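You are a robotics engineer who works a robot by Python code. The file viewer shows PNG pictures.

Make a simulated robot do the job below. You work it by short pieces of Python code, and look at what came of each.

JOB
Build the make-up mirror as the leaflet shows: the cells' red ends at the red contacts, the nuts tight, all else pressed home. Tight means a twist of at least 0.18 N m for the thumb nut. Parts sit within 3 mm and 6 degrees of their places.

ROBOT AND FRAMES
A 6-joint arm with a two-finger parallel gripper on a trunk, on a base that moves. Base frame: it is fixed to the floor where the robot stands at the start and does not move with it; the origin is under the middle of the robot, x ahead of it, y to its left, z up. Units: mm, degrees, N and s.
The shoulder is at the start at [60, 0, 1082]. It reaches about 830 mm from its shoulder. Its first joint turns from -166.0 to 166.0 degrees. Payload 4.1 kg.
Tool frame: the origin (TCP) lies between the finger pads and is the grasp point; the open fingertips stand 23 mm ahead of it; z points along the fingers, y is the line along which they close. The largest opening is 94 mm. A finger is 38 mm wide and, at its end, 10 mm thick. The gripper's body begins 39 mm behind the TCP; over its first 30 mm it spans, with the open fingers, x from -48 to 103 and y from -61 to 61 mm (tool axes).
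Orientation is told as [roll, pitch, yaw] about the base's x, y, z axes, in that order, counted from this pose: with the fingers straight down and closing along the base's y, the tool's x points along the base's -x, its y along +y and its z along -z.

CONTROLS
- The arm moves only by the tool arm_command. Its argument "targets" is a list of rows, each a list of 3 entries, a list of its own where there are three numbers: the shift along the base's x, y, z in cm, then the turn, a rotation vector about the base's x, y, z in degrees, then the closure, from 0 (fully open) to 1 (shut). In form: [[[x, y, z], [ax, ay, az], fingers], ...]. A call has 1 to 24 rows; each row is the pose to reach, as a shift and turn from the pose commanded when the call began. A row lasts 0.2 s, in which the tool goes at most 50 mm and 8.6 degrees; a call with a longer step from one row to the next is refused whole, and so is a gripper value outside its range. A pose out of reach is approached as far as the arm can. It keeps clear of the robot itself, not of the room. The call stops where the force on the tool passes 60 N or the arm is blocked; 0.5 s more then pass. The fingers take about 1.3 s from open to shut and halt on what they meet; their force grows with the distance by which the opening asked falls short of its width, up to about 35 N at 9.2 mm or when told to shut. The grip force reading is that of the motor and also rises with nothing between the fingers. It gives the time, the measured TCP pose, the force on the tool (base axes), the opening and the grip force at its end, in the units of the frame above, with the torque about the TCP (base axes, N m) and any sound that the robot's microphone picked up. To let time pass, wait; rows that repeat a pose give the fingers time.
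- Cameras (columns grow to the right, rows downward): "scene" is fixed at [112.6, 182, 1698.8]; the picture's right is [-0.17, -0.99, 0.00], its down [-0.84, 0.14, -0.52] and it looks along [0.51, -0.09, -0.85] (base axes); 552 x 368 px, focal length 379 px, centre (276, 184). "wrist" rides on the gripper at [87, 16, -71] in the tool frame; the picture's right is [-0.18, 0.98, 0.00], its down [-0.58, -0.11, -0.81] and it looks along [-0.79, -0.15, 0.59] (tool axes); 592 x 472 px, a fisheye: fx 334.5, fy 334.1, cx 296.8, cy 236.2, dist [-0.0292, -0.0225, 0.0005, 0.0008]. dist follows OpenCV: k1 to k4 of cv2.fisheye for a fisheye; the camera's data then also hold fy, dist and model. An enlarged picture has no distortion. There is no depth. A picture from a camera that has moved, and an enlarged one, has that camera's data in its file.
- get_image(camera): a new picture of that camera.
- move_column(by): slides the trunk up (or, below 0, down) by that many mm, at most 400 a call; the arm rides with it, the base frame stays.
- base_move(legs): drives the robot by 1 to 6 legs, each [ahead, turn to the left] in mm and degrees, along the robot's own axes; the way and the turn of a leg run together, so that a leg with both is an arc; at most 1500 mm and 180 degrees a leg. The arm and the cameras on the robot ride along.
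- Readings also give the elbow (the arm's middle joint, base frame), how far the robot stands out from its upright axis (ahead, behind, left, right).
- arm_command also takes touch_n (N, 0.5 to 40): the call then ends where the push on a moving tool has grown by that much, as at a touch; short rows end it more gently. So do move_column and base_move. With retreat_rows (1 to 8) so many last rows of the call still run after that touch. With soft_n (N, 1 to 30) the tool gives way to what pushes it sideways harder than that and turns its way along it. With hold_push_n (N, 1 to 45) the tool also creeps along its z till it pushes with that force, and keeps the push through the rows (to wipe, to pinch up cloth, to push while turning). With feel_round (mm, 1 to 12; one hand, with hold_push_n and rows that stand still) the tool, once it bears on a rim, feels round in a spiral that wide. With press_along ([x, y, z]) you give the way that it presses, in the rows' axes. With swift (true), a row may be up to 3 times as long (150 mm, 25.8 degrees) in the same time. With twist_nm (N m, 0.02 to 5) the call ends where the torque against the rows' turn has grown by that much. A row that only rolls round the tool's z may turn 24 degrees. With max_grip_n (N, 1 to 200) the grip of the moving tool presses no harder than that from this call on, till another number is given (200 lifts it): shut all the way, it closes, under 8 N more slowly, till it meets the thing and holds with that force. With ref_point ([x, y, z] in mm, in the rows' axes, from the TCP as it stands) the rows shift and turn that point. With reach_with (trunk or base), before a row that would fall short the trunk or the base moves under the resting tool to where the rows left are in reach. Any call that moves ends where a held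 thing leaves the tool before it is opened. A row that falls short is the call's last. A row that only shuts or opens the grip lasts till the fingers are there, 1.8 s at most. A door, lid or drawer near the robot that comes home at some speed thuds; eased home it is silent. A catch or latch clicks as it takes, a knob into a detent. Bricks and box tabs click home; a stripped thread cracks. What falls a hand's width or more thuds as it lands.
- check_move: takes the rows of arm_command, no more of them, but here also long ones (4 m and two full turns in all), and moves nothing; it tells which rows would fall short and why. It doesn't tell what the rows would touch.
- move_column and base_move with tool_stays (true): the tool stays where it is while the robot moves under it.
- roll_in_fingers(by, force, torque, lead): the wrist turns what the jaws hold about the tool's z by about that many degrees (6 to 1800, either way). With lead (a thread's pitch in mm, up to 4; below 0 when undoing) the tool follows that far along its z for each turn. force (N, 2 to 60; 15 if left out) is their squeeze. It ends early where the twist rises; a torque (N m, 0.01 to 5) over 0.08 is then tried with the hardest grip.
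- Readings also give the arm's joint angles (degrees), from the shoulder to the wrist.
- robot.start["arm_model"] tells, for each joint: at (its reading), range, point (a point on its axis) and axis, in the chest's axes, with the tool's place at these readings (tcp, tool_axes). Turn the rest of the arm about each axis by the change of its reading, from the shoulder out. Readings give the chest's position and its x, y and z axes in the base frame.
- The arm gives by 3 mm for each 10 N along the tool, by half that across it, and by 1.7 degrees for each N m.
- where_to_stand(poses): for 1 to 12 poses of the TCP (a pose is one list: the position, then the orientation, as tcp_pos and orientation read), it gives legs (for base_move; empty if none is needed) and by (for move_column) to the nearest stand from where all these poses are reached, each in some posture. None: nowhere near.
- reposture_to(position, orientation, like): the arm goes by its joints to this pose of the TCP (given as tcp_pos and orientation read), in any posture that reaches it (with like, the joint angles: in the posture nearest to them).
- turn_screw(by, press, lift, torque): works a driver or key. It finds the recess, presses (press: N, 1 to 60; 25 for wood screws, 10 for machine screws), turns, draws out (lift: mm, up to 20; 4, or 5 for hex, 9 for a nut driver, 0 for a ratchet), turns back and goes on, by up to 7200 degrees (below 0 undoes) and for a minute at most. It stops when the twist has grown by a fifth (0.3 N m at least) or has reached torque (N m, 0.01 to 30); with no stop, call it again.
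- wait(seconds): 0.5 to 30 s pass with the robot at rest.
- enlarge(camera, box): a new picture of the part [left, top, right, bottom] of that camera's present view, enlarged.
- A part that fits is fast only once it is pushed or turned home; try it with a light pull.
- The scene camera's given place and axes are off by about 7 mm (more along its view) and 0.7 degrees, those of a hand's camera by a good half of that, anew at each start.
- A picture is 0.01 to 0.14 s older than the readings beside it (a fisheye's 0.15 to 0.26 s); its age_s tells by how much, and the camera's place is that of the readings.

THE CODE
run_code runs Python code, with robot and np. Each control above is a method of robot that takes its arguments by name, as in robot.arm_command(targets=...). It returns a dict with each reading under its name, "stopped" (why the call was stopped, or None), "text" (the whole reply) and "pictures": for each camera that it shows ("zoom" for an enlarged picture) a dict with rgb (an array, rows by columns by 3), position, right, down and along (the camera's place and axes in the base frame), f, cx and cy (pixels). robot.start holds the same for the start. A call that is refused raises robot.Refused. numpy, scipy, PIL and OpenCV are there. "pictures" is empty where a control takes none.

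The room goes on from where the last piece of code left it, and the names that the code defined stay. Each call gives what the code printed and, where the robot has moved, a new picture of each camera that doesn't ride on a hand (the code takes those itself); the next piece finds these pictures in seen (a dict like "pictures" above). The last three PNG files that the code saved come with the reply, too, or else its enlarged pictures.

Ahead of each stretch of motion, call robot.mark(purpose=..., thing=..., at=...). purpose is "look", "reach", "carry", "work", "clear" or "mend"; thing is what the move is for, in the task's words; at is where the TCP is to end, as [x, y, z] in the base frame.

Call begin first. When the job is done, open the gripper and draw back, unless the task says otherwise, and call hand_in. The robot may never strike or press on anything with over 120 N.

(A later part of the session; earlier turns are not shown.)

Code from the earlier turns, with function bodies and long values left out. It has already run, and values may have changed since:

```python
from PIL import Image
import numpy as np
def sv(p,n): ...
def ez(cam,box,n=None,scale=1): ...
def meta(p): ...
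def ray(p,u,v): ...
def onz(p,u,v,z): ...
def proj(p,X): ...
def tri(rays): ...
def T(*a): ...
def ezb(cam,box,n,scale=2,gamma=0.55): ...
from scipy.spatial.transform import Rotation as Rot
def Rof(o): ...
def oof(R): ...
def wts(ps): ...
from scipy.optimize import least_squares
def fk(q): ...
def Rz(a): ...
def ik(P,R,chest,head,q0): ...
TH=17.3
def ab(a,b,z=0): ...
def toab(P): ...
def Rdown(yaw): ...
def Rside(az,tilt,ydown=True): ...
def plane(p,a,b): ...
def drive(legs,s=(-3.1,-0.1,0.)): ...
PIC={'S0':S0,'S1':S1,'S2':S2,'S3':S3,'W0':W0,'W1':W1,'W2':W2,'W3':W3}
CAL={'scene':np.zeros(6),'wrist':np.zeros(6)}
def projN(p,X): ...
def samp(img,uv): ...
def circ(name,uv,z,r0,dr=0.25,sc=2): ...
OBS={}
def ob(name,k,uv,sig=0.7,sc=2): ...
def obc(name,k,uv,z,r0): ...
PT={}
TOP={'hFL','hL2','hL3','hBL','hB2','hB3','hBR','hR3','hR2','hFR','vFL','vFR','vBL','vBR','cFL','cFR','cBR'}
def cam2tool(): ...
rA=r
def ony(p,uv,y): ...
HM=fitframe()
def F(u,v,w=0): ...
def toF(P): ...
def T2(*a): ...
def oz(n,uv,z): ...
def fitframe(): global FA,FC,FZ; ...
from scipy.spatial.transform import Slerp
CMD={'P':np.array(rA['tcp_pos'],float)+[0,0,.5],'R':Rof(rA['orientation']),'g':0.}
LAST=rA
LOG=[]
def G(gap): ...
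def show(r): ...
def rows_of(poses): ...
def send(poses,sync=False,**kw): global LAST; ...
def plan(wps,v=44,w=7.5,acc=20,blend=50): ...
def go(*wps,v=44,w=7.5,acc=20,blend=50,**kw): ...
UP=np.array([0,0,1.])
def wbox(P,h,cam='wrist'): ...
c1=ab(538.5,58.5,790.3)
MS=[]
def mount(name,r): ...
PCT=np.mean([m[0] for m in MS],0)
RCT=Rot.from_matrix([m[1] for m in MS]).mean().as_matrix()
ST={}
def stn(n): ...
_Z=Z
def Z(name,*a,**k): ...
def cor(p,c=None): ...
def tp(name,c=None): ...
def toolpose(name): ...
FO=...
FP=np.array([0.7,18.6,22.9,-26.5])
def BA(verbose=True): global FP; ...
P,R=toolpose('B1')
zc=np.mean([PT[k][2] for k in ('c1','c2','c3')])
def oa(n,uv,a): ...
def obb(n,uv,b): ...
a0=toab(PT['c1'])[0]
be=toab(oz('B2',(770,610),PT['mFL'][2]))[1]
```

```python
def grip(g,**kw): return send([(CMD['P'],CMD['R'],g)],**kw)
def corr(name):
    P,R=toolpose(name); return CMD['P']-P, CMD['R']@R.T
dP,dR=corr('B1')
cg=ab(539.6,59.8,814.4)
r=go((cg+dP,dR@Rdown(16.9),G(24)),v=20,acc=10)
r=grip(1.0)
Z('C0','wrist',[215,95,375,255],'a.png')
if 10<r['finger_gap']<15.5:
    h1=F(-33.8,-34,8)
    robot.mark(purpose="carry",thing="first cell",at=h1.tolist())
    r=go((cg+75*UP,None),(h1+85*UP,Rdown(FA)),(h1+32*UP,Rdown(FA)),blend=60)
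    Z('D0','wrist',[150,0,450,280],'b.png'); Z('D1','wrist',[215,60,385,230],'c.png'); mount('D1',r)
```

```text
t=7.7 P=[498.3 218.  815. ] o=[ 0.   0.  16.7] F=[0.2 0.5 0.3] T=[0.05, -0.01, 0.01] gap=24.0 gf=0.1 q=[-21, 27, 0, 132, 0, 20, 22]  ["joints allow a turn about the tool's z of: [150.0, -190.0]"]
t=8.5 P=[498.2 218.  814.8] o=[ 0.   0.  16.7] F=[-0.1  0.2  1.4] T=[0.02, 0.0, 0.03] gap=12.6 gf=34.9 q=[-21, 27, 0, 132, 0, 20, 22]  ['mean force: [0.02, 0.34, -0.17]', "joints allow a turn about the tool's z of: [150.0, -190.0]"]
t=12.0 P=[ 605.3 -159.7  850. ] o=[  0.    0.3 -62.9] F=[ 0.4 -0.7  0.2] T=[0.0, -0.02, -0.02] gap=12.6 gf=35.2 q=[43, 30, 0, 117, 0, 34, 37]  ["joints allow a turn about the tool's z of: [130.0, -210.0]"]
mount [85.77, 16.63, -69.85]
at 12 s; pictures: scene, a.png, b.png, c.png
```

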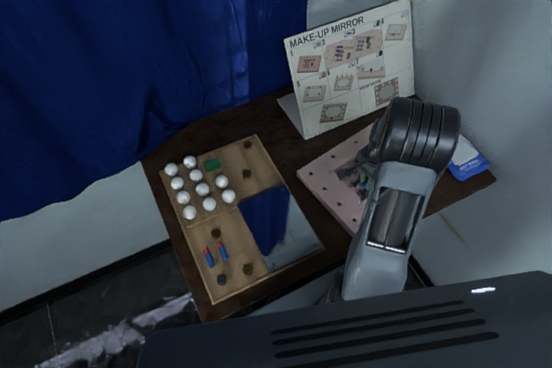

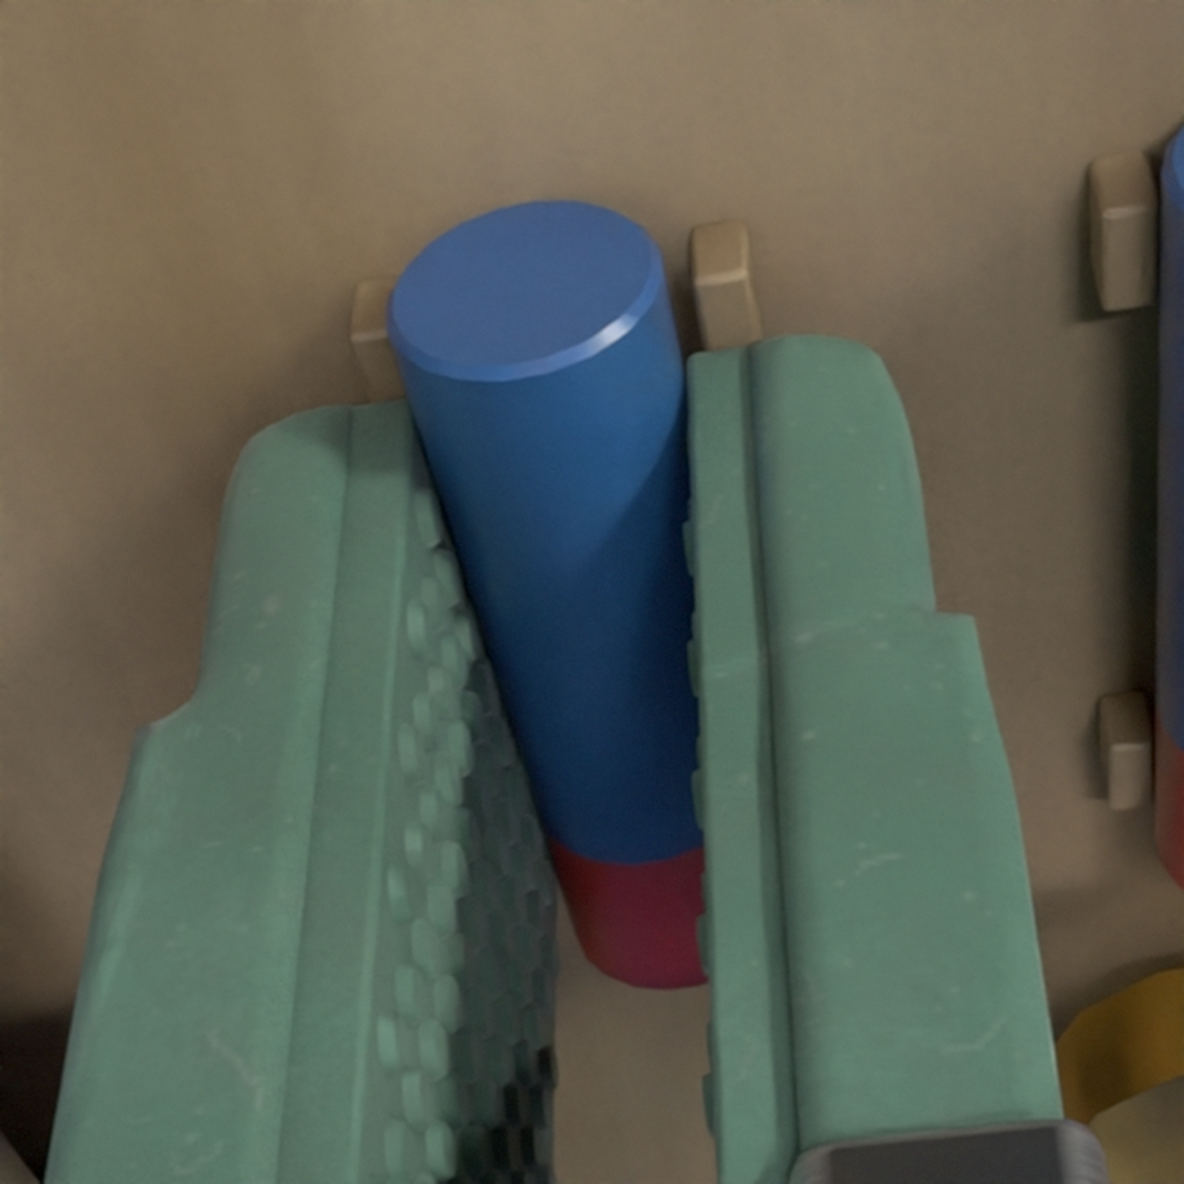

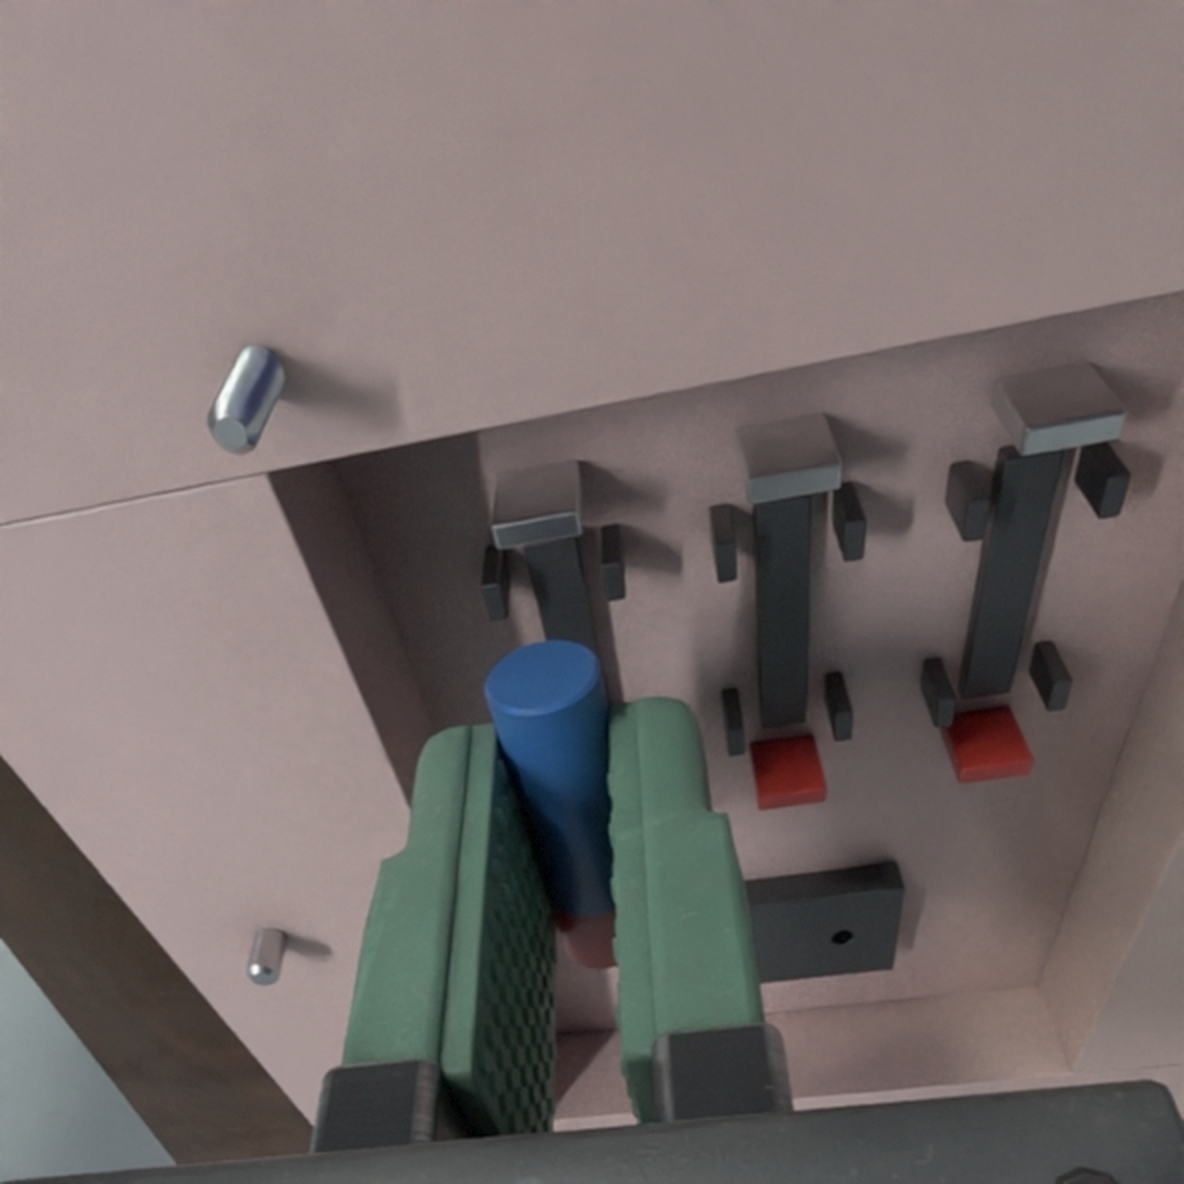

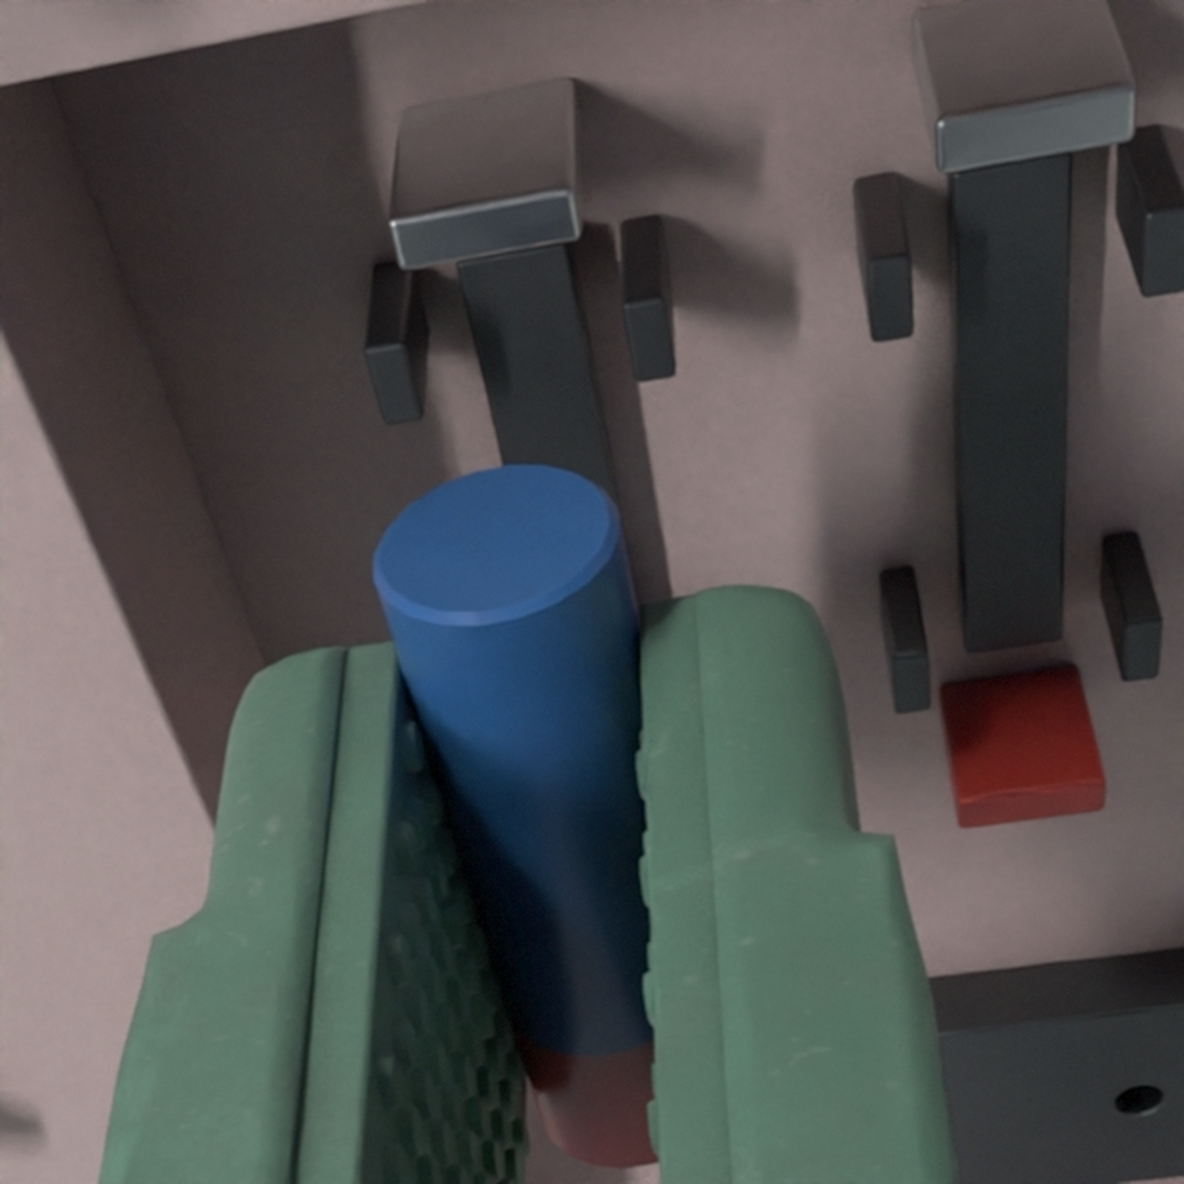

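```python
Z('D2','wrist',[0,0,200,330],'a.png'); Z('D3','wrist',[420,0,592,260],'b.png')
for k,uv in {'vFL':(269,473),'vBR':(1077,1072),'m2':(842,937),'stFL':(232,433),'stFR':(263,973),'pFL3':(973,519),'pBL3':(1113,497),'pFR3':(945,712),'pBR3':(1057,694),'g3':(1074,431)}.items(): ob('D0',k,uv,1)
for k,uv in {'m2':(1139,1100),'g1':(487,230),'g2':(1037,129),'pFL1':(394,384),'pBL1':(650,339),'pFL2':(890,297),'pBL2':(1167,251),'pFR2':(910,683),'pBR2':(1141,649)}.items(): ob('D1',k,uv,1.2)
for k,uv in {'g1':(751,365),'g2':(850,604),'g3':(930,801),'pFL1':(657,319),'pBL1':(718,454),'pFL2':(767,565),'pBL2':(817,671),'pFR2':(604,636),'pBR2':(661,737),'pFR3':(706,822),'pBR3':(753,906),'pFL3':(857,766),'pBL3':(897,854),'stFL':(827,112)}.items(): ob('A1',k,uv,1.3)
for k,uv in {'stFL':(811,588),'stFR':(347,835),'pBL1':(730,650),'pBR2':(695,750),'pBL2':(775,711),'pBR3':(738,801),'pBL3':(817,766)}.items(): ob('W0',k,uv,1.2)
ob('A0','stFR',(629,695),1.2)
ob('C0','c1',(526,290),1.5)
BA(); fitframe()
for k in sorted(PT):
    if k[0] in 'pgv' or k in('m1','m2','stFL','stFR'): print(k,toF(PT[k]),end='; ')
```

```text
scene [-3.78, -2.86, -6.06, 0.1, 0.26, -0.06] wrist [0.16, -0.39, -4.72, -0.17, 0.24, 0.05] sd [0.22, 0.36, 0.5, 0.1, 0.1, 0.06] FP [0.67, 18.56, 22.94, -28.16]
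{'A': [-0.6, 0.74, 0.57, -0.11, -0.03, -0.04], 'B': [0.61, 0.27, -0.23, -0.03, 0.05, 0.06], 'C': [-0.74, -0.15, -0.07, 0.01, -0.05, -0.02], 'D': [-0.44, -0.49, -0.11, 0.03, -0.01, -0.11], 'W': [0.24, -0.3, -0.04, 0.04, -0.02, 0.02]}
{'A0': 17.9, 'A1': 0.56, 'A2': 0.26, 'B0': 0.11, 'B1': 0.57, 'B2': 0.02, 'B3': 0.39, 'C0': 0.39, 'D0': 1.62, 'D1': 0.24, 'S0': 0.48, 'S1': 0.5, 'S2': 0.29, 'S3': 0.3, 'W0': 17.39, 'W1': 0.34, 'W2': 0.04, 'W3': 0.37, 'fing': 0.53}
frame [ 651.7 -174.3] -63.09 809.31 scale 1.0045 res 1.39
g1 [-61.1 -34.3 -11.7]; g2 [-61.4  -0.4 -11.2]; g3 [-60.7  34.2 -13. ]; m1 [ 42.4 -12.5 -18.2]; m2 [ 42.4  11.5 -18.5]; pBL1 [-49.5 -25.6 -16.3]; pBL2 [-49.5   8.7 -16.2]; pBL3 [-49.7  42.4 -15.7]; pBR2 [-17.8   8.4 -15.5]; pBR3 [-18.   42.  -15.7]; pFL1 [-49.5 -43.5 -16. ]; pFL2 [-49.8  -9.3 -15.7]; pFL3 [-49.9  24.5 -15.5]; pFR2 [-17.5  -9.4 -15.7]; pFR3 [-18.1  24.5 -15.1]; stFL [-89.  -58.3  14.3]; stFR [  34.5 -117.4  -19.4]; vBL [-78.8  61.6  -0. ]; vBR [78.3 61.7 -0. ]; vFL [-79.  -62.3  -0. ]; vFR [ 78.4 -62.5  -0. ];
at 12 s; pictures: a.png, b.png
```

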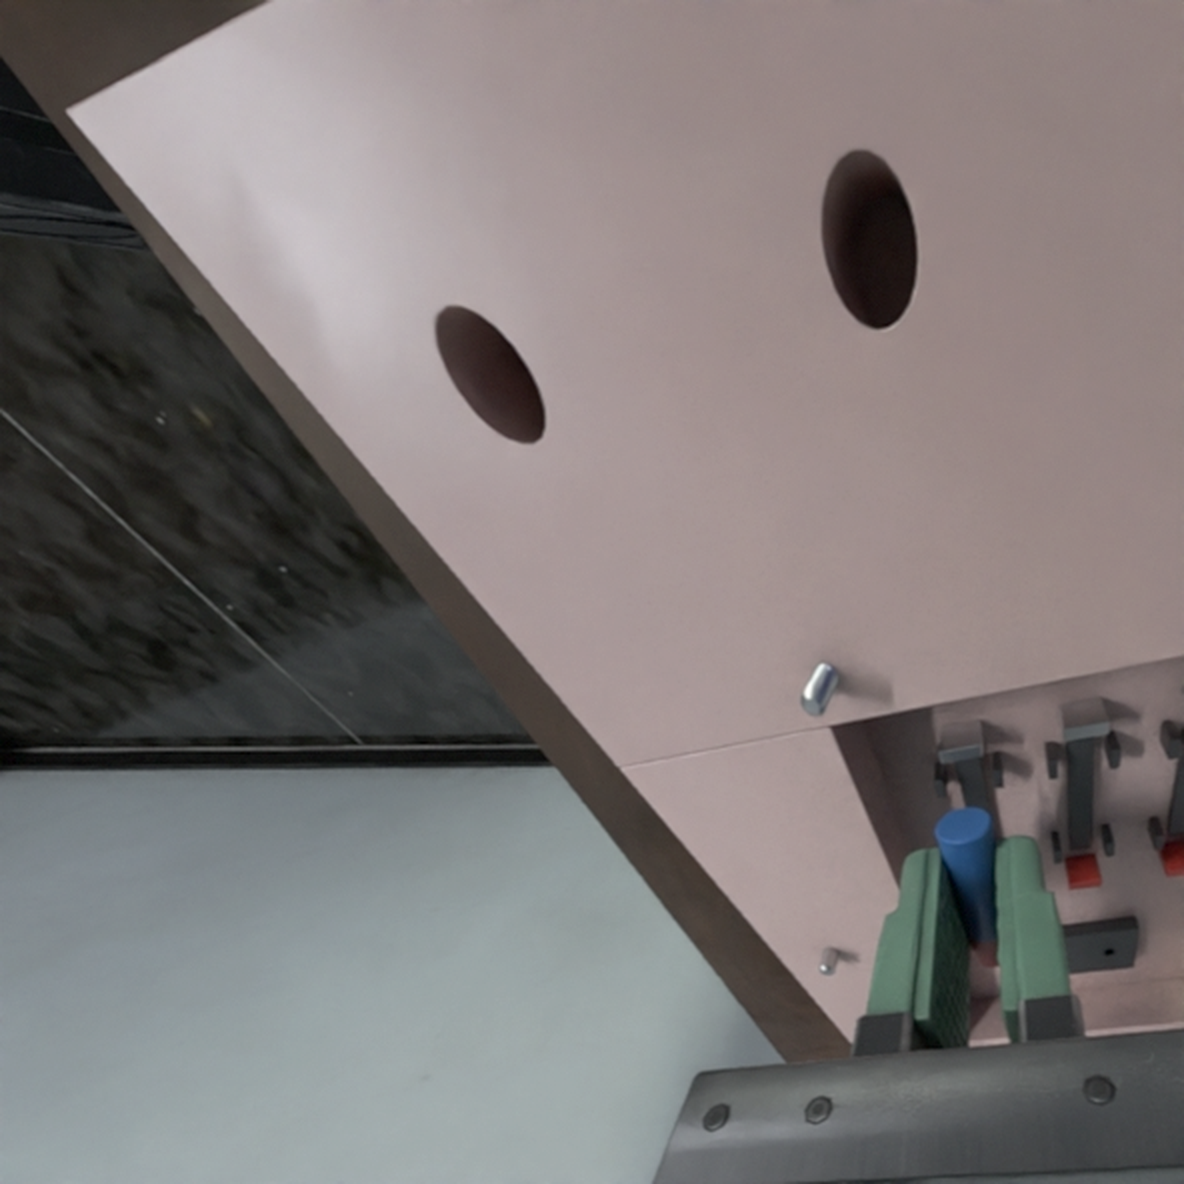

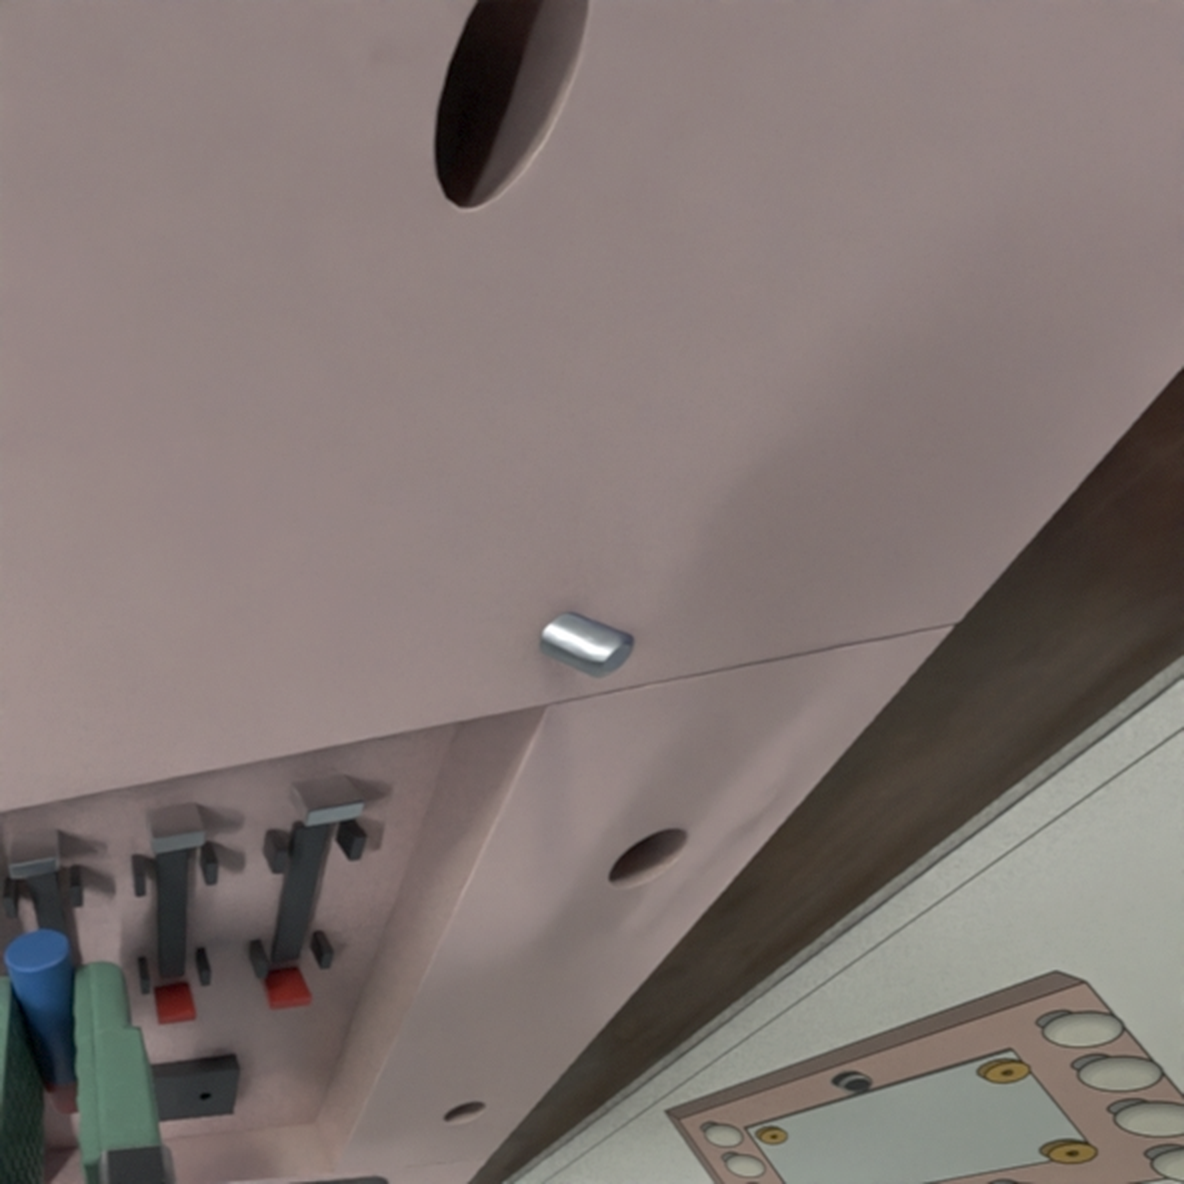

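```python
OBS[('D0','shaft')]=OBS.pop(('D0','stFR')); PT.pop('stFR')
ob('A3','shaft',(672,250),1.5); ob('W0','shaft',(485,637),1.2)
obc('D2','hFL',(493,378),FZ,6.1); obc('D2','hL2',(871,245),FZ,6.1); obc('D3','hB2',(647,857),FZ,6.1); obc('D3','hB3',(464,1112),FZ,6.1)
ob('D3','vBL',(546,706),1); ob('D3','stBL',(614,657),1.2); ob('A1','stBL',(1116,944),1.2); ob('A0','stBR',(786,869),1.2); ob('W0','stBR',(530,986),1.2)
BA(); fitframe()
for k in sorted(PT):
    if k[0] in 'pgvhs' or k in('m1','m2'): print(k,toF(PT[k]),end='; ')
print()
def ot(n,uv,ax,val):
    o,d=ray(tp(n),uv[0]/2,uv[1]/2); return o+d*(val-o[ax])/d[ax]
def fitface(n,pts,r=7.):
    def f(v): return [np.hypot(*(ot(n,uv,0,v[0])[1:]-v[1:]))-r for uv in pts]
    s=least_squares(f,[23,0,21]); return s.x,s.fun
print('cell face (tool)',*fitface('D1',[(373,568),(524,464),(622,523),(468,626),(430,490),(590,482),(560,606),(395,605)]))
print('C0',*fitface('C0',[(388,316),(550,200),(663,268),(487,382),(450,230),(630,218),(600,355),(412,360)]))
print('far top',ot('C0',(672,989),2,14.5),ot('D1',(620,1167),2,14.5))
def oF(n,uv,ax,val):
    o,d=ray(cor(PIC[n]),uv[0]/2,uv[1]/2); o=toF(o); d=Rz(-FA)@d; return o+d*(val-o[ax])/d[ax]
gz=np.mean([toF(PT[k])[2] for k in('g1','g2')])
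for uv in [(402,270),(581,237),(946,173),(1133,138),(393,222),(570,191)]: print('grey',oF('D1',uv,2,gz))
for uv in [(957,800),(1103,784),(961,827),(1103,810)]: print('red',oF('D1',uv,2,gz))
for uv in [(941,683),(1077,667)]: print('red foot',oF('D1',uv,2,-26))
print('bed',[ (toF(T2('D1',a,'A1',b)[0])) for a,b in [((966,651),(612,655)),((1063,639),(637,700))]])
P,R=toolpose('D1'); print(toF(P),oof(R),toF(CMD['P']))
```

```text
D2 hFL [0.  1.9] 6.23 | D2 hL2 [-0.9  1.8] 6.18 | D3 hB2 [-0.4  0.6] 5.99 | D3 hB3 [-0.3 -0.5] 5.58 | scene [-4.5, -3.15, -6.03, 0.08, 0.3, -0.07] wrist [0.16, -0.24, -4.71, -0.11, 0.24, 0.05] sd [0.2, 0.35, 0.5, 0.09, 0.09, 0.06] FP [0.67, 18.53, 22.94, -28.21]
{'A': [-0.65, 0.49, 0.8, -0.16, -0.04, -0.05], 'B': [0.69, 0.12, -0.04, -0.03, 0.05, 0.07], 'C': [-0.66, -0.23, -0.09, 0.02, -0.04, -0.01], 'D': [-0.53, -0.14, -0.43, 0.09, 0.01, -0.06], 'W': [0.14, -0.19, -0.0, 0.02, -0.03, -0.0]}
{'A0': 0.55, 'A1': 0.59, 'A2': 0.26, 'A3': 1.28, 'B0': 0.12, 'B1': 0.59, 'B2': 0.03, 'B3': 0.34, 'C0': 0.38, 'D0': 0.79, 'D1': 0.27, 'D2': 0.04, 'D3': 0.21, 'S0': 0.47, 'S1': 0.49, 'S2': 0.29, 'S3': 0.3, 'W0': 0.67, 'W1': 0.33, 'W2': 0.04, 'W3': 0.34, 'fing': 0.44}
frame [ 651.9 -174.5] -63.1 808.87 scale 1.0052 res 1.34
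g1 [-61.3 -34.4 -11.4]; g2 [-61.4  -0.3 -11.2]; g3 [-60.8  34.4 -12.7]; hB2 [-45.1  98.   -0. ]; hB3 [44.9 97.6  0. ]; hBL [-135.5   90.    -0. ]; hBR [135.7  90.1   0. ]; hFL [-135.5  -90.5   -0. ]; hFR [135.6 -90.7   0. ]; hL2 [-135.5  -30.5    0. ]; hL3 [-135.5   29.7   -0. ]; hR2 [135.5 -30.4  -0. ]; hR3 [135.6  29.7   0. ]; m1 [ 42.4 -12.4 -18.2]; m2 [ 42.3  11.5 -18.1]; pBL1 [-49.6 -25.6 -16.1]; pBL2 [-49.5   8.8 -16.2]; pBL3 [-49.7  42.7 -15.6]; pBR2 [-17.8   8.5 -15.3]; pBR3 [-18.1  42.2 -15.4]; pFL1 [-49.7 -43.6 -15.6]; pFL2 [-49.9  -9.3 -15.6]; pFL3 [-50.   24.6 -15.3]; pFR2 [-17.6  -9.4 -15.3]; pFR3 [-18.2  24.5 -14.6]; shaft [  0.7 -98.6   8.5]; stBL [-89.   58.5  13.8]; stBR [89.  57.3 13.7]; stFL [-89.3 -58.5  14.8]; stFR [ 89.1 -59.   13.5]; vBL [-78.8  61.6  -0. ]; vBR [78.5 61.9 -0. ]; vFL [-79.1 -62.5  -0. ]; vFR [ 78.5 -62.5   0. ]; 
cell face (tool) [25.5 -0.  20.9] [-0.1  0.1 -0.1 -0.   0.2 -0.3  0.3 -0.2]
C0 [25.1 -0.1 21.5] [-0.1  0.1 -0.1  0.   0.1 -0.1  0.2 -0.1]
far top [-22.6  -0.5  14.5] [-22.5  -1.1  14.5]
grey [-59.8 -40.3 -11.3]
grey [-59.8 -28.6 -11.3]
grey [-59.7  -5.8 -11.3]
grey [-59.8   5.5 -11.3]
grey [-62.9 -40.1 -11.3]
grey [-62.8 -28.8 -11.3]
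red [ -8.3  -6.4 -11.3]
red [ -7.9   5.3 -11.3]
red [ -5.2  -6.2 -11.3]
red [ -5.    5.4 -11.3]
red foot [ -8.3  -6.1 -26. ]
red foot [ -7.9   5.4 -26. ]
bed [array([-14.6,  -4.4, -22. ]), array([-15.1,   3.3, -21.1])]
[-34.1 -33.5  40.1] [  0.    0.3 -63. ] [-34.8 -35.3  41. ]
at 12 s; pictures: none, as the robot has not moved
```

```python
RCT=Rot.from_matrix([m[1] for m in MS]).mean().as_matrix(); PCT=np.array([86.7,15.5,-71.])
def rebase(p,P,o):
    if 'raw' not in p: p['raw']=(p['position'],p['right'],p['down'],p['along'])
    Rm=np.c_[p['raw'][1],p['raw'][2],p['raw'][3]]@RCT.T; Rt=Rot.from_matrix([Rm,Rof(o),Rof(o)]).mean().as_matrix()
    p['position']=np.array(P,float)+Rt@PCT; p['right'],p['down'],p['along']=(Rt@RCT).T
RD={'W':(robot.start['tcp_pos'],robot.start['orientation']),'A':(rA['tcp_pos'],rA['orientation']),'B':([497.5,216.2,848.9],[.1,-.1,17.6]),'C':([498.2,218,814.8],[0,0,16.7]),'D':(LAST['tcp_pos'],LAST['orientation'])}
for n,p in PIC.items():
    if p['cam']=='wrist': rebase(p,*RD[stn(n)])
def Z(name,cam,*a,**k):
    p=_Z(name,cam,*a,**k); p['st']=stn(name)
    if cam=='wrist': rebase(p,LAST['tcp_pos'],LAST['orientation'])
    return p
ST.clear(); BA(); fitframe()
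for k in ['g1','g2','pFL1','pBL1','pFL2','pBL2','pFR2','pBR2','pFL3','pBL3','m1','m2','stFL','stBL']: print(k,toF(PT[k]),end='; ')
for k in ['c1','c2','c3']: print(k,toab(PT[k]))
zc=PT['c1'][2]
print('len',toab(oz('S1',(536,196),zc+7)),toab(oz('S1',(599,339),zc+7)), toab(oz('B3',(520,1092),zc+7)))
gz=np.mean([toF(PT[k])[2] for k in('g1','g2')])
print([oF('D1',uv,2,gz) for uv in [(402,270),(581,237),(957,800),(1103,784)]])
P,R=toolpose('D1'); print(toF(P),oof(R),toF(CMD['P']))
```

```text
scene [-4.2, -4.14, -4.51, 0.0, 0.33, -0.01] wrist [-0.37, 0.1, -4.71, -0.08, 0.18, 0.07] sd [0.2, 0.35, 0.49, 0.09, 0.09, 0.06] FP [0.75, 18.54, 22.94, -28.32]
{'A': [-0.39, 1.13, -0.38, -0.1, -0.04, -0.04], 'B': [-0.06, -0.36, -0.32, 0.02, -0.01, 0.03], 'C': [-0.09, 0.06, 0.02, -0.01, -0.01, -0.0], 'D': [0.05, -0.4, 0.17, 0.06, -0.0, 0.01], 'W': [0.48, -0.3, 0.3, 0.01, 0.04, 0.03]}
{'A0': 0.56, 'A1': 0.6, 'A2': 0.26, 'A3': 1.26, 'B0': 0.16, 'B1': 0.31, 'B2': 0.04, 'B3': 0.31, 'C0': 0.07, 'D0': 0.8, 'D1': 0.28, 'D2': 0.03, 'D3': 0.19, 'S0': 0.46, 'S1': 0.49, 'S2': 0.27, 'S3': 0.29, 'W0': 0.68, 'W1': 0.34, 'W2': 0.06, 'W3': 0.3, 'fing': 0.43}
frame [ 650.2 -174.2] -63.16 810.04 scale 1.0014 res 1.34
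g1 [-61.1 -34.3 -11.3]; g2 [-61.1  -0.3 -11.2]; pFL1 [-49.5 -43.4 -15.5]; pBL1 [-49.4 -25.5 -16.1]; pFL2 [-49.7  -9.2 -15.5]; pBL2 [-49.3   8.8 -16.2]; pFR2 [-17.5  -9.4 -15.3]; pBR2 [-17.7   8.5 -15.3]; pFL3 [-49.8  24.6 -15.3]; pBL3 [-49.5  42.5 -15.6]; m1 [ 42.3 -12.4 -18.2]; m2 [ 42.2  11.5 -18.2]; stFL [-88.9 -58.2  14.9]; stBL [-88.7  58.2  13.8]; c1 [515.9  60.1 792.9]
c2 [516.4  98.1 792.7]
c3 [516.4 136.1 793.4]
len [563.8  58.3 799.9] [517.1  59.9 799.9] [564.2 134.  799.9]
[array([-59.5, -40.1, -11.2]), array([-59.6, -28.5, -11.2]), array([ -8.3,  -6.4, -11.2]), array([ -7.9,   5.3, -11.2])]
[-33.4 -33.4  39.4] [  0.    0.3 -62.9] [-33.8 -33.9  39.8]
at 12 s; pictures: none, as the robot has not moved
```

```python
dP,dR=corr('D1'); Rh=dR@Rdown(FA)
robot.mark(purpose="carry",thing="first cell",at=F(-32.6,-34.4,6.6).tolist())
r=go((F(-32.6,-34.4,19)+dP,Rh),v=15,acc=10)
r=go((F(-32.6,-34.4,1)+dP,Rh),v=3,acc=3,touch_n=12)
print(toF(r['tcp_pos']))
Z('E0','wrist',[215,95,375,255],'a.png')
```

```text
t=12.9 P=[ 605.  -160.5  830.4] o=[  0.1  -0.5 -63.4] F=[-0.7  0.1  0.6] T=[0.01, 0.0, -0.03] gap=12.6 gf=35.2 q=[43, 32, 0, 117, 0, 30, 38]  ["joints allow a turn about the tool's z of: [130.0, -210.0]"]
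t=14.3 P=[ 605.3 -161.6  827.3] o=[  0.1  -0.5 -63.4] F=[-0.4  0.8  0.5] T=[-0.01, -0.05, 0.01] gap=12.6 gf=34.7 q=[43, 33, 0, 117, 0, 30, 38] STOP stopped in row 5: the force on the tool changed by as much as was asked; the commanded pose now lies on the row's line, as far along as the tool got ["joints allow a turn about the tool's z of: [130.0, -210.0]", "stopped in row 5: the force on the tool changed by as much as was asked; the commanded pose now lies on the row's line, as far along as the tool got"]
[-31.5 -34.4  17.3]
at 14 s; pictures: scene, a.png
```

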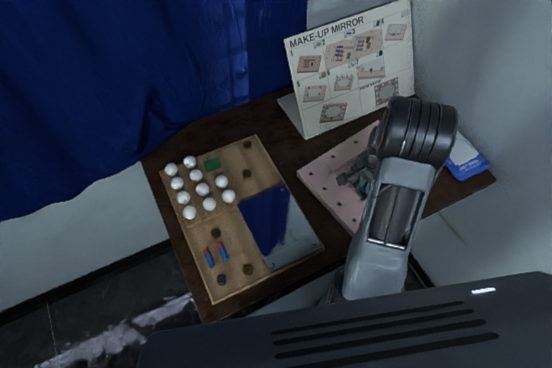

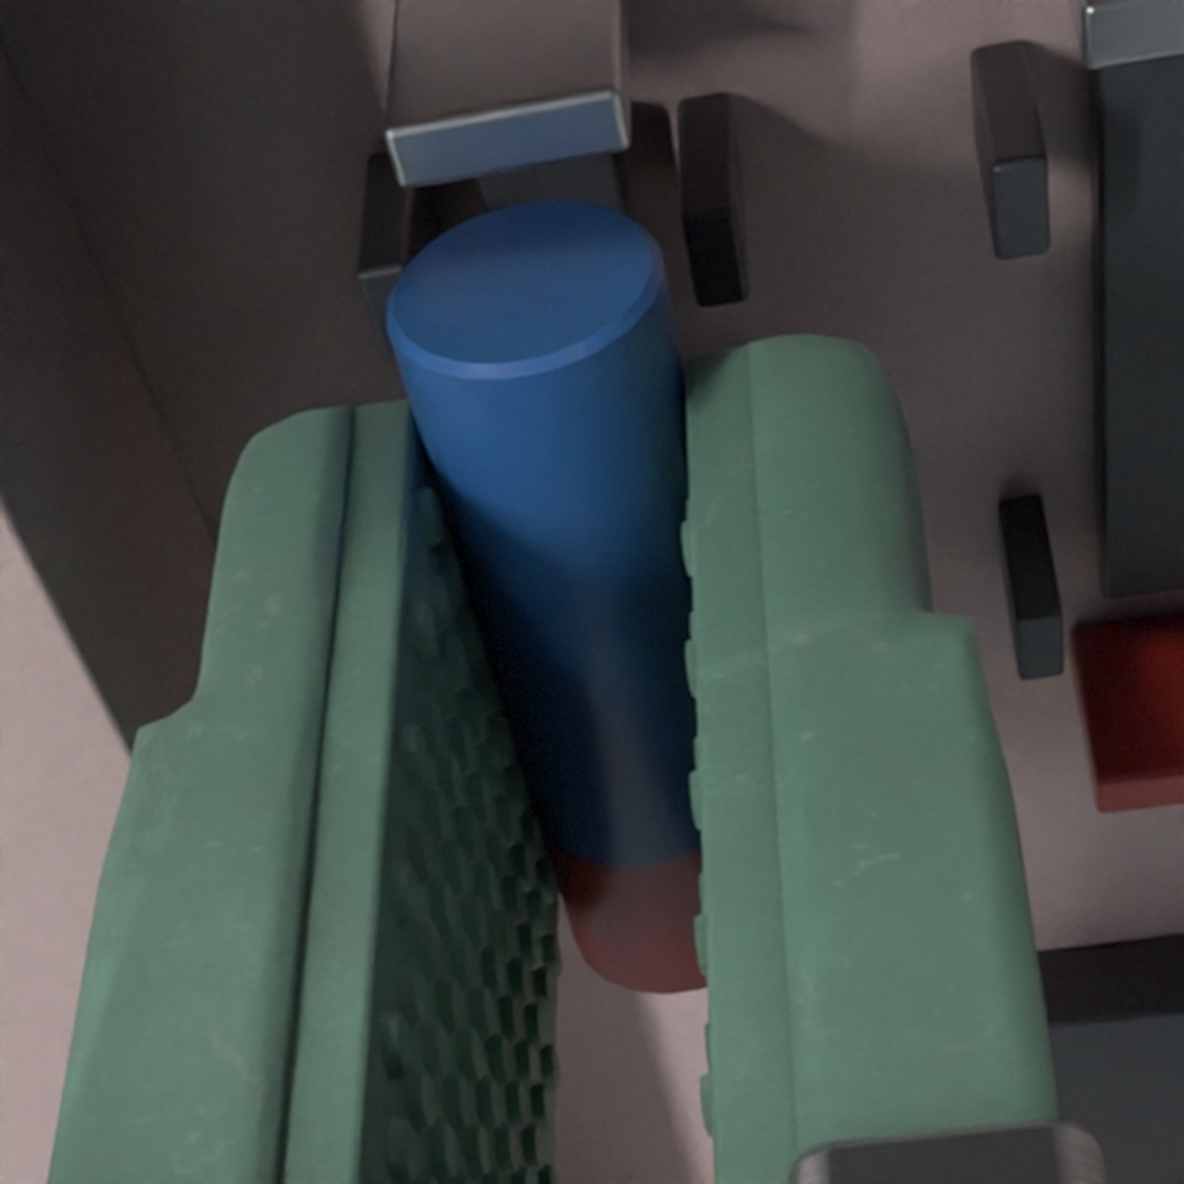

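```python
def locate(obs,verbose=True,sig=(1.,.15)):
    n0=obs[0][0]; s_=stn(n0)
    def f(c): return np.r_[np.ravel([(projN(cor(PIC[n],CAL['wrist']+c),X)-np.array(uv)/2)/1.2 for n,uv,X in obs]),c[:3]/sig[0],c[3:]/sig[1]]
    s=least_squares(f,np.zeros(6)); ST[s_]=s.x
    if verbose: print('st',s.x.round(2).tolist(),'res',np.round(s.fun[:-6]*1.2,1).tolist())
    return toolpose(n0)
P,R=locate([('E0',(509,139),PT['g1']),('E0',(721,256),PT['pBL1']),('E0',(1022,207),PT['pFL2']),('E0',(1040,648),PT['pFR2'])])
print(toF(P),oof(R))
print('face',fitface('E0',[(388,316),(550,200),(663,268),(487,380),(450,230),(630,218),(600,353),(412,358)])[0])
for X in ([25.2,0,21.3],[-22.8,0,21.3]): print(toF(P+R@X))
print([oF('E0',uv,2,gz) for uv in [(402,187),(630,148)]], oF('E0',(1075,625),2,-26))
```

```text
st [-0.13, -0.67, -0.03, 0.07, 0.02, -0.06] res [0.5, 0.7, -1.4, -0.1, 0.5, -0.3, 0.3, -0.5]
[-32.1 -34.4  16.6] [  0.   -0.4 -63.4]
face [24.8 -0.1 22. ]
[-57.1 -34.3  -4.8]
[ -9.1 -34.4  -4.5]
[array([-59.6, -40.1, -11.2]), array([-59.6, -28.5, -11.2])] [ -8.5  -6.  -26. ]
at 14 s; pictures: none, as the robot has not moved
```

```python
CMD['R']=Rh; CMD['P']=F(-32.6,-34.4,17.3)+dP; CMD['P'][2]=r['tcp_pos'][2]
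def send(poses,sync=False,**kw):
    global LAST
    P0=CMD['P'].copy()
    r=robot.arm_command(targets=rows_of(poses),**kw); LAST=r; show(r)
    P,R,g=poses[-1]; M=np.array(r['tcp_pos'],float)
    if r['stopped'] and "row's line" in str(r['stopped']):
        import re; k=int(re.search(r'row (\d+)',r['stopped']).group(1))-1
        A=P0 if k==0 else poses[k-1][0]; B=poses[k][0]; d=B-A
        if np.linalg.norm(d)>1e-6: d=d/np.linalg.norm(d); CMD.update(P=A+d*((M-A)@d),R=poses[k][1],g=poses[k][2])
        else: CMD.update(P=np.array(A),R=poses[k][1],g=poses[k][2])
    elif r['stopped'] or sync: CMD.update(P=M,R=Rof(r['orientation']),g=g)
    elif 'hold_push_n' in kw or 'soft_n' in kw: CMD.update(P=M,R=R,g=g)
    else: CMD.update(P=np.array(P,float),R=R,g=g)
    LOG.append((CMD['P'].copy(),r['tcp_pos'])); return r
def show(r):
    s=f"t={r['time_s']} P={np.array(r['tcp_pos'])} o={np.array(r['orientation'])} F={np.array(r['ft_force'])} T={r['ft_torque']} gap={r['finger_gap']} gf={r['grip_force']} q={np.round(r['joint angles']).astype(int).tolist()}"
    known={'time_s','tcp_pos','orientation','ft_force','ft_torque','finger_gap','grip_force','joint angles','elbow','trunk travel left (down, up)','robot x, y, heading','stands out','chest position','chest axes',"joints allow a turn about the tool's z of"}
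    ex=[l for l in r['text'].split('\n') if l.split(':')[0] not in known]
    print(s,ex if ex else '')
def dF(u,v,w): return Rz(FA)@np.array([u,v,w],float)
p0=CMD['P'].copy()
r=go((p0+dF(-1.7,0,.8),None),(p0+dF(-1.7,0,-15),None),v=3,acc=3,blend=0.3,touch_n=12)
print(toF(r['tcp_pos']))
Z('F0','wrist',[215,95,375,255],'a.png')
```

```text
t=16.2 P=[ 604.2 -159.4  820.1] o=[  0.   -0.5 -63.4] F=[-1.  -0.7  0.4] T=[0.03, 0.0, -0.01] gap=12.6 gf=34.6 q=[43, 34, 0, 117, 0, 29, 38] ["stopped in row 7: the force on the tool changed by as much as was asked; the commanded pose now lies on the row's line, as far along as the tool got"]
[-34.  -34.3  10.1]
at 16 s; pictures: scene, a.png
```

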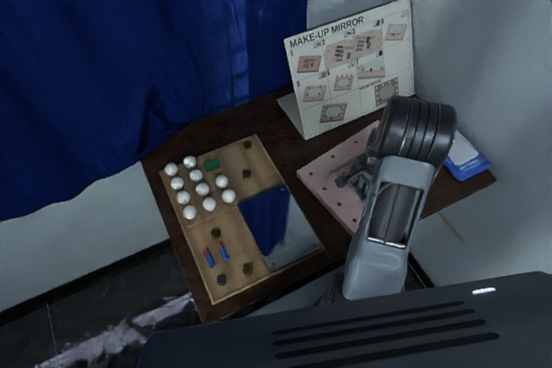

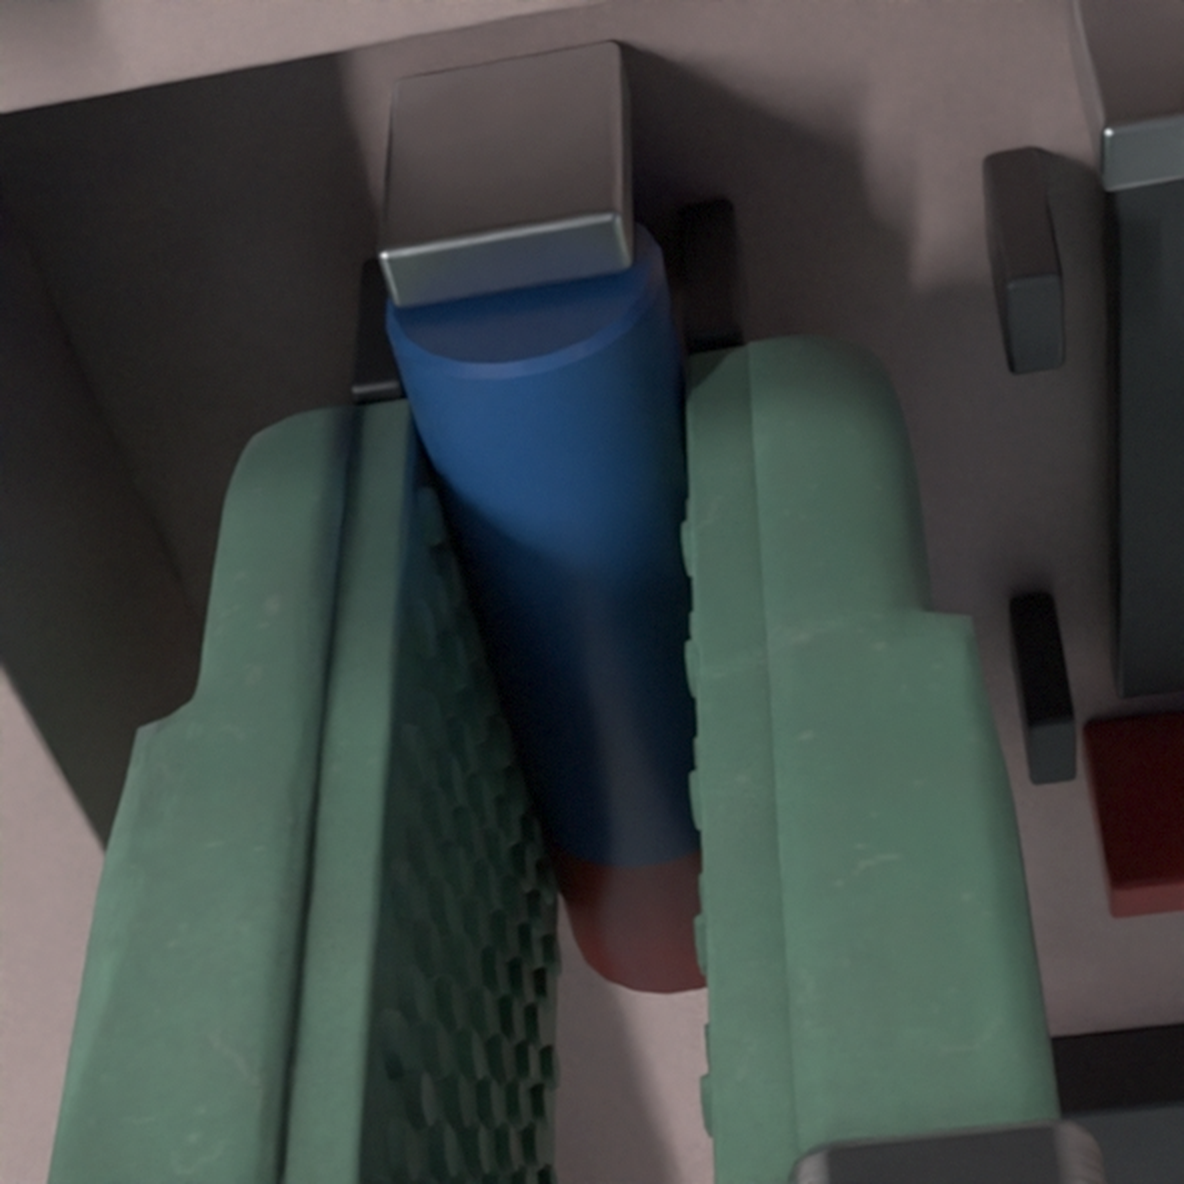

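```python
robot.mark(purpose="work",thing="first cell, press home",at=F(-33.8,-34.4,7).tolist())
p0=CMD['P'].copy()
r=go((p0-14*UP,None),v=2.5,acc=3,touch_n=26)
print(toF(r['tcp_pos']))
Z('G0','wrist',[215,95,375,255],'a.png')
```

```text
t=18.0 P=[ 604.2 -159.4  820.1] o=[  0.   -0.3 -63.5] F=[-0.2 -0.7  0. ] T=[0.06, 0.05, 0.01] gap=12.6 gf=34.9 q=[43, 34, 0, 117, 0, 29, 38] ["stopped in row 6: the force on the tool changed by as much as was asked; the commanded pose now lies on the row's line, as far along as the tool got"]
[-34.  -34.3  10.1]
at 18 s; pictures: scene, a.png
```

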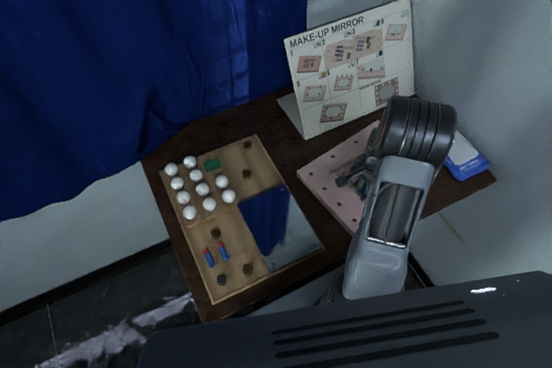

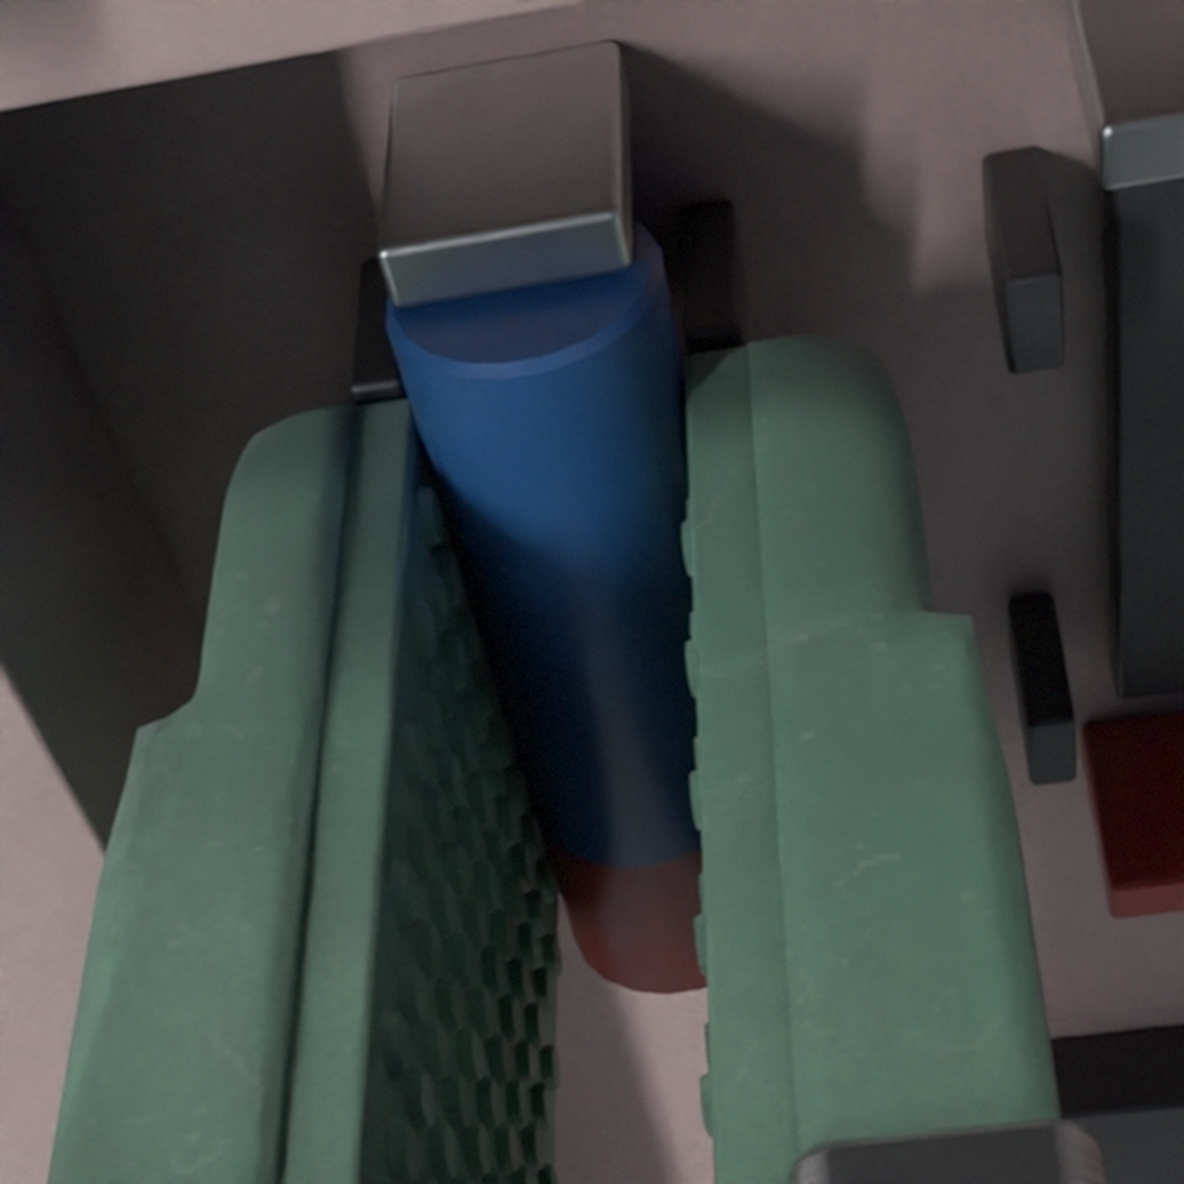

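```python
Z('G1','wrist',[340,60,520,260],'a.png'); Z('G2','wrist',[100,40,300,290],'b.png')
im=Image.fromarray((255*(PIC['A1']['rgb']/255.)**.55).astype(np.uint8)).crop((260,250,500,490)).resize((1200,1200),Image.LANCZOS); im.save('c.png')
```

```text
at 18 s; pictures: a.png, b.png, c.png
```

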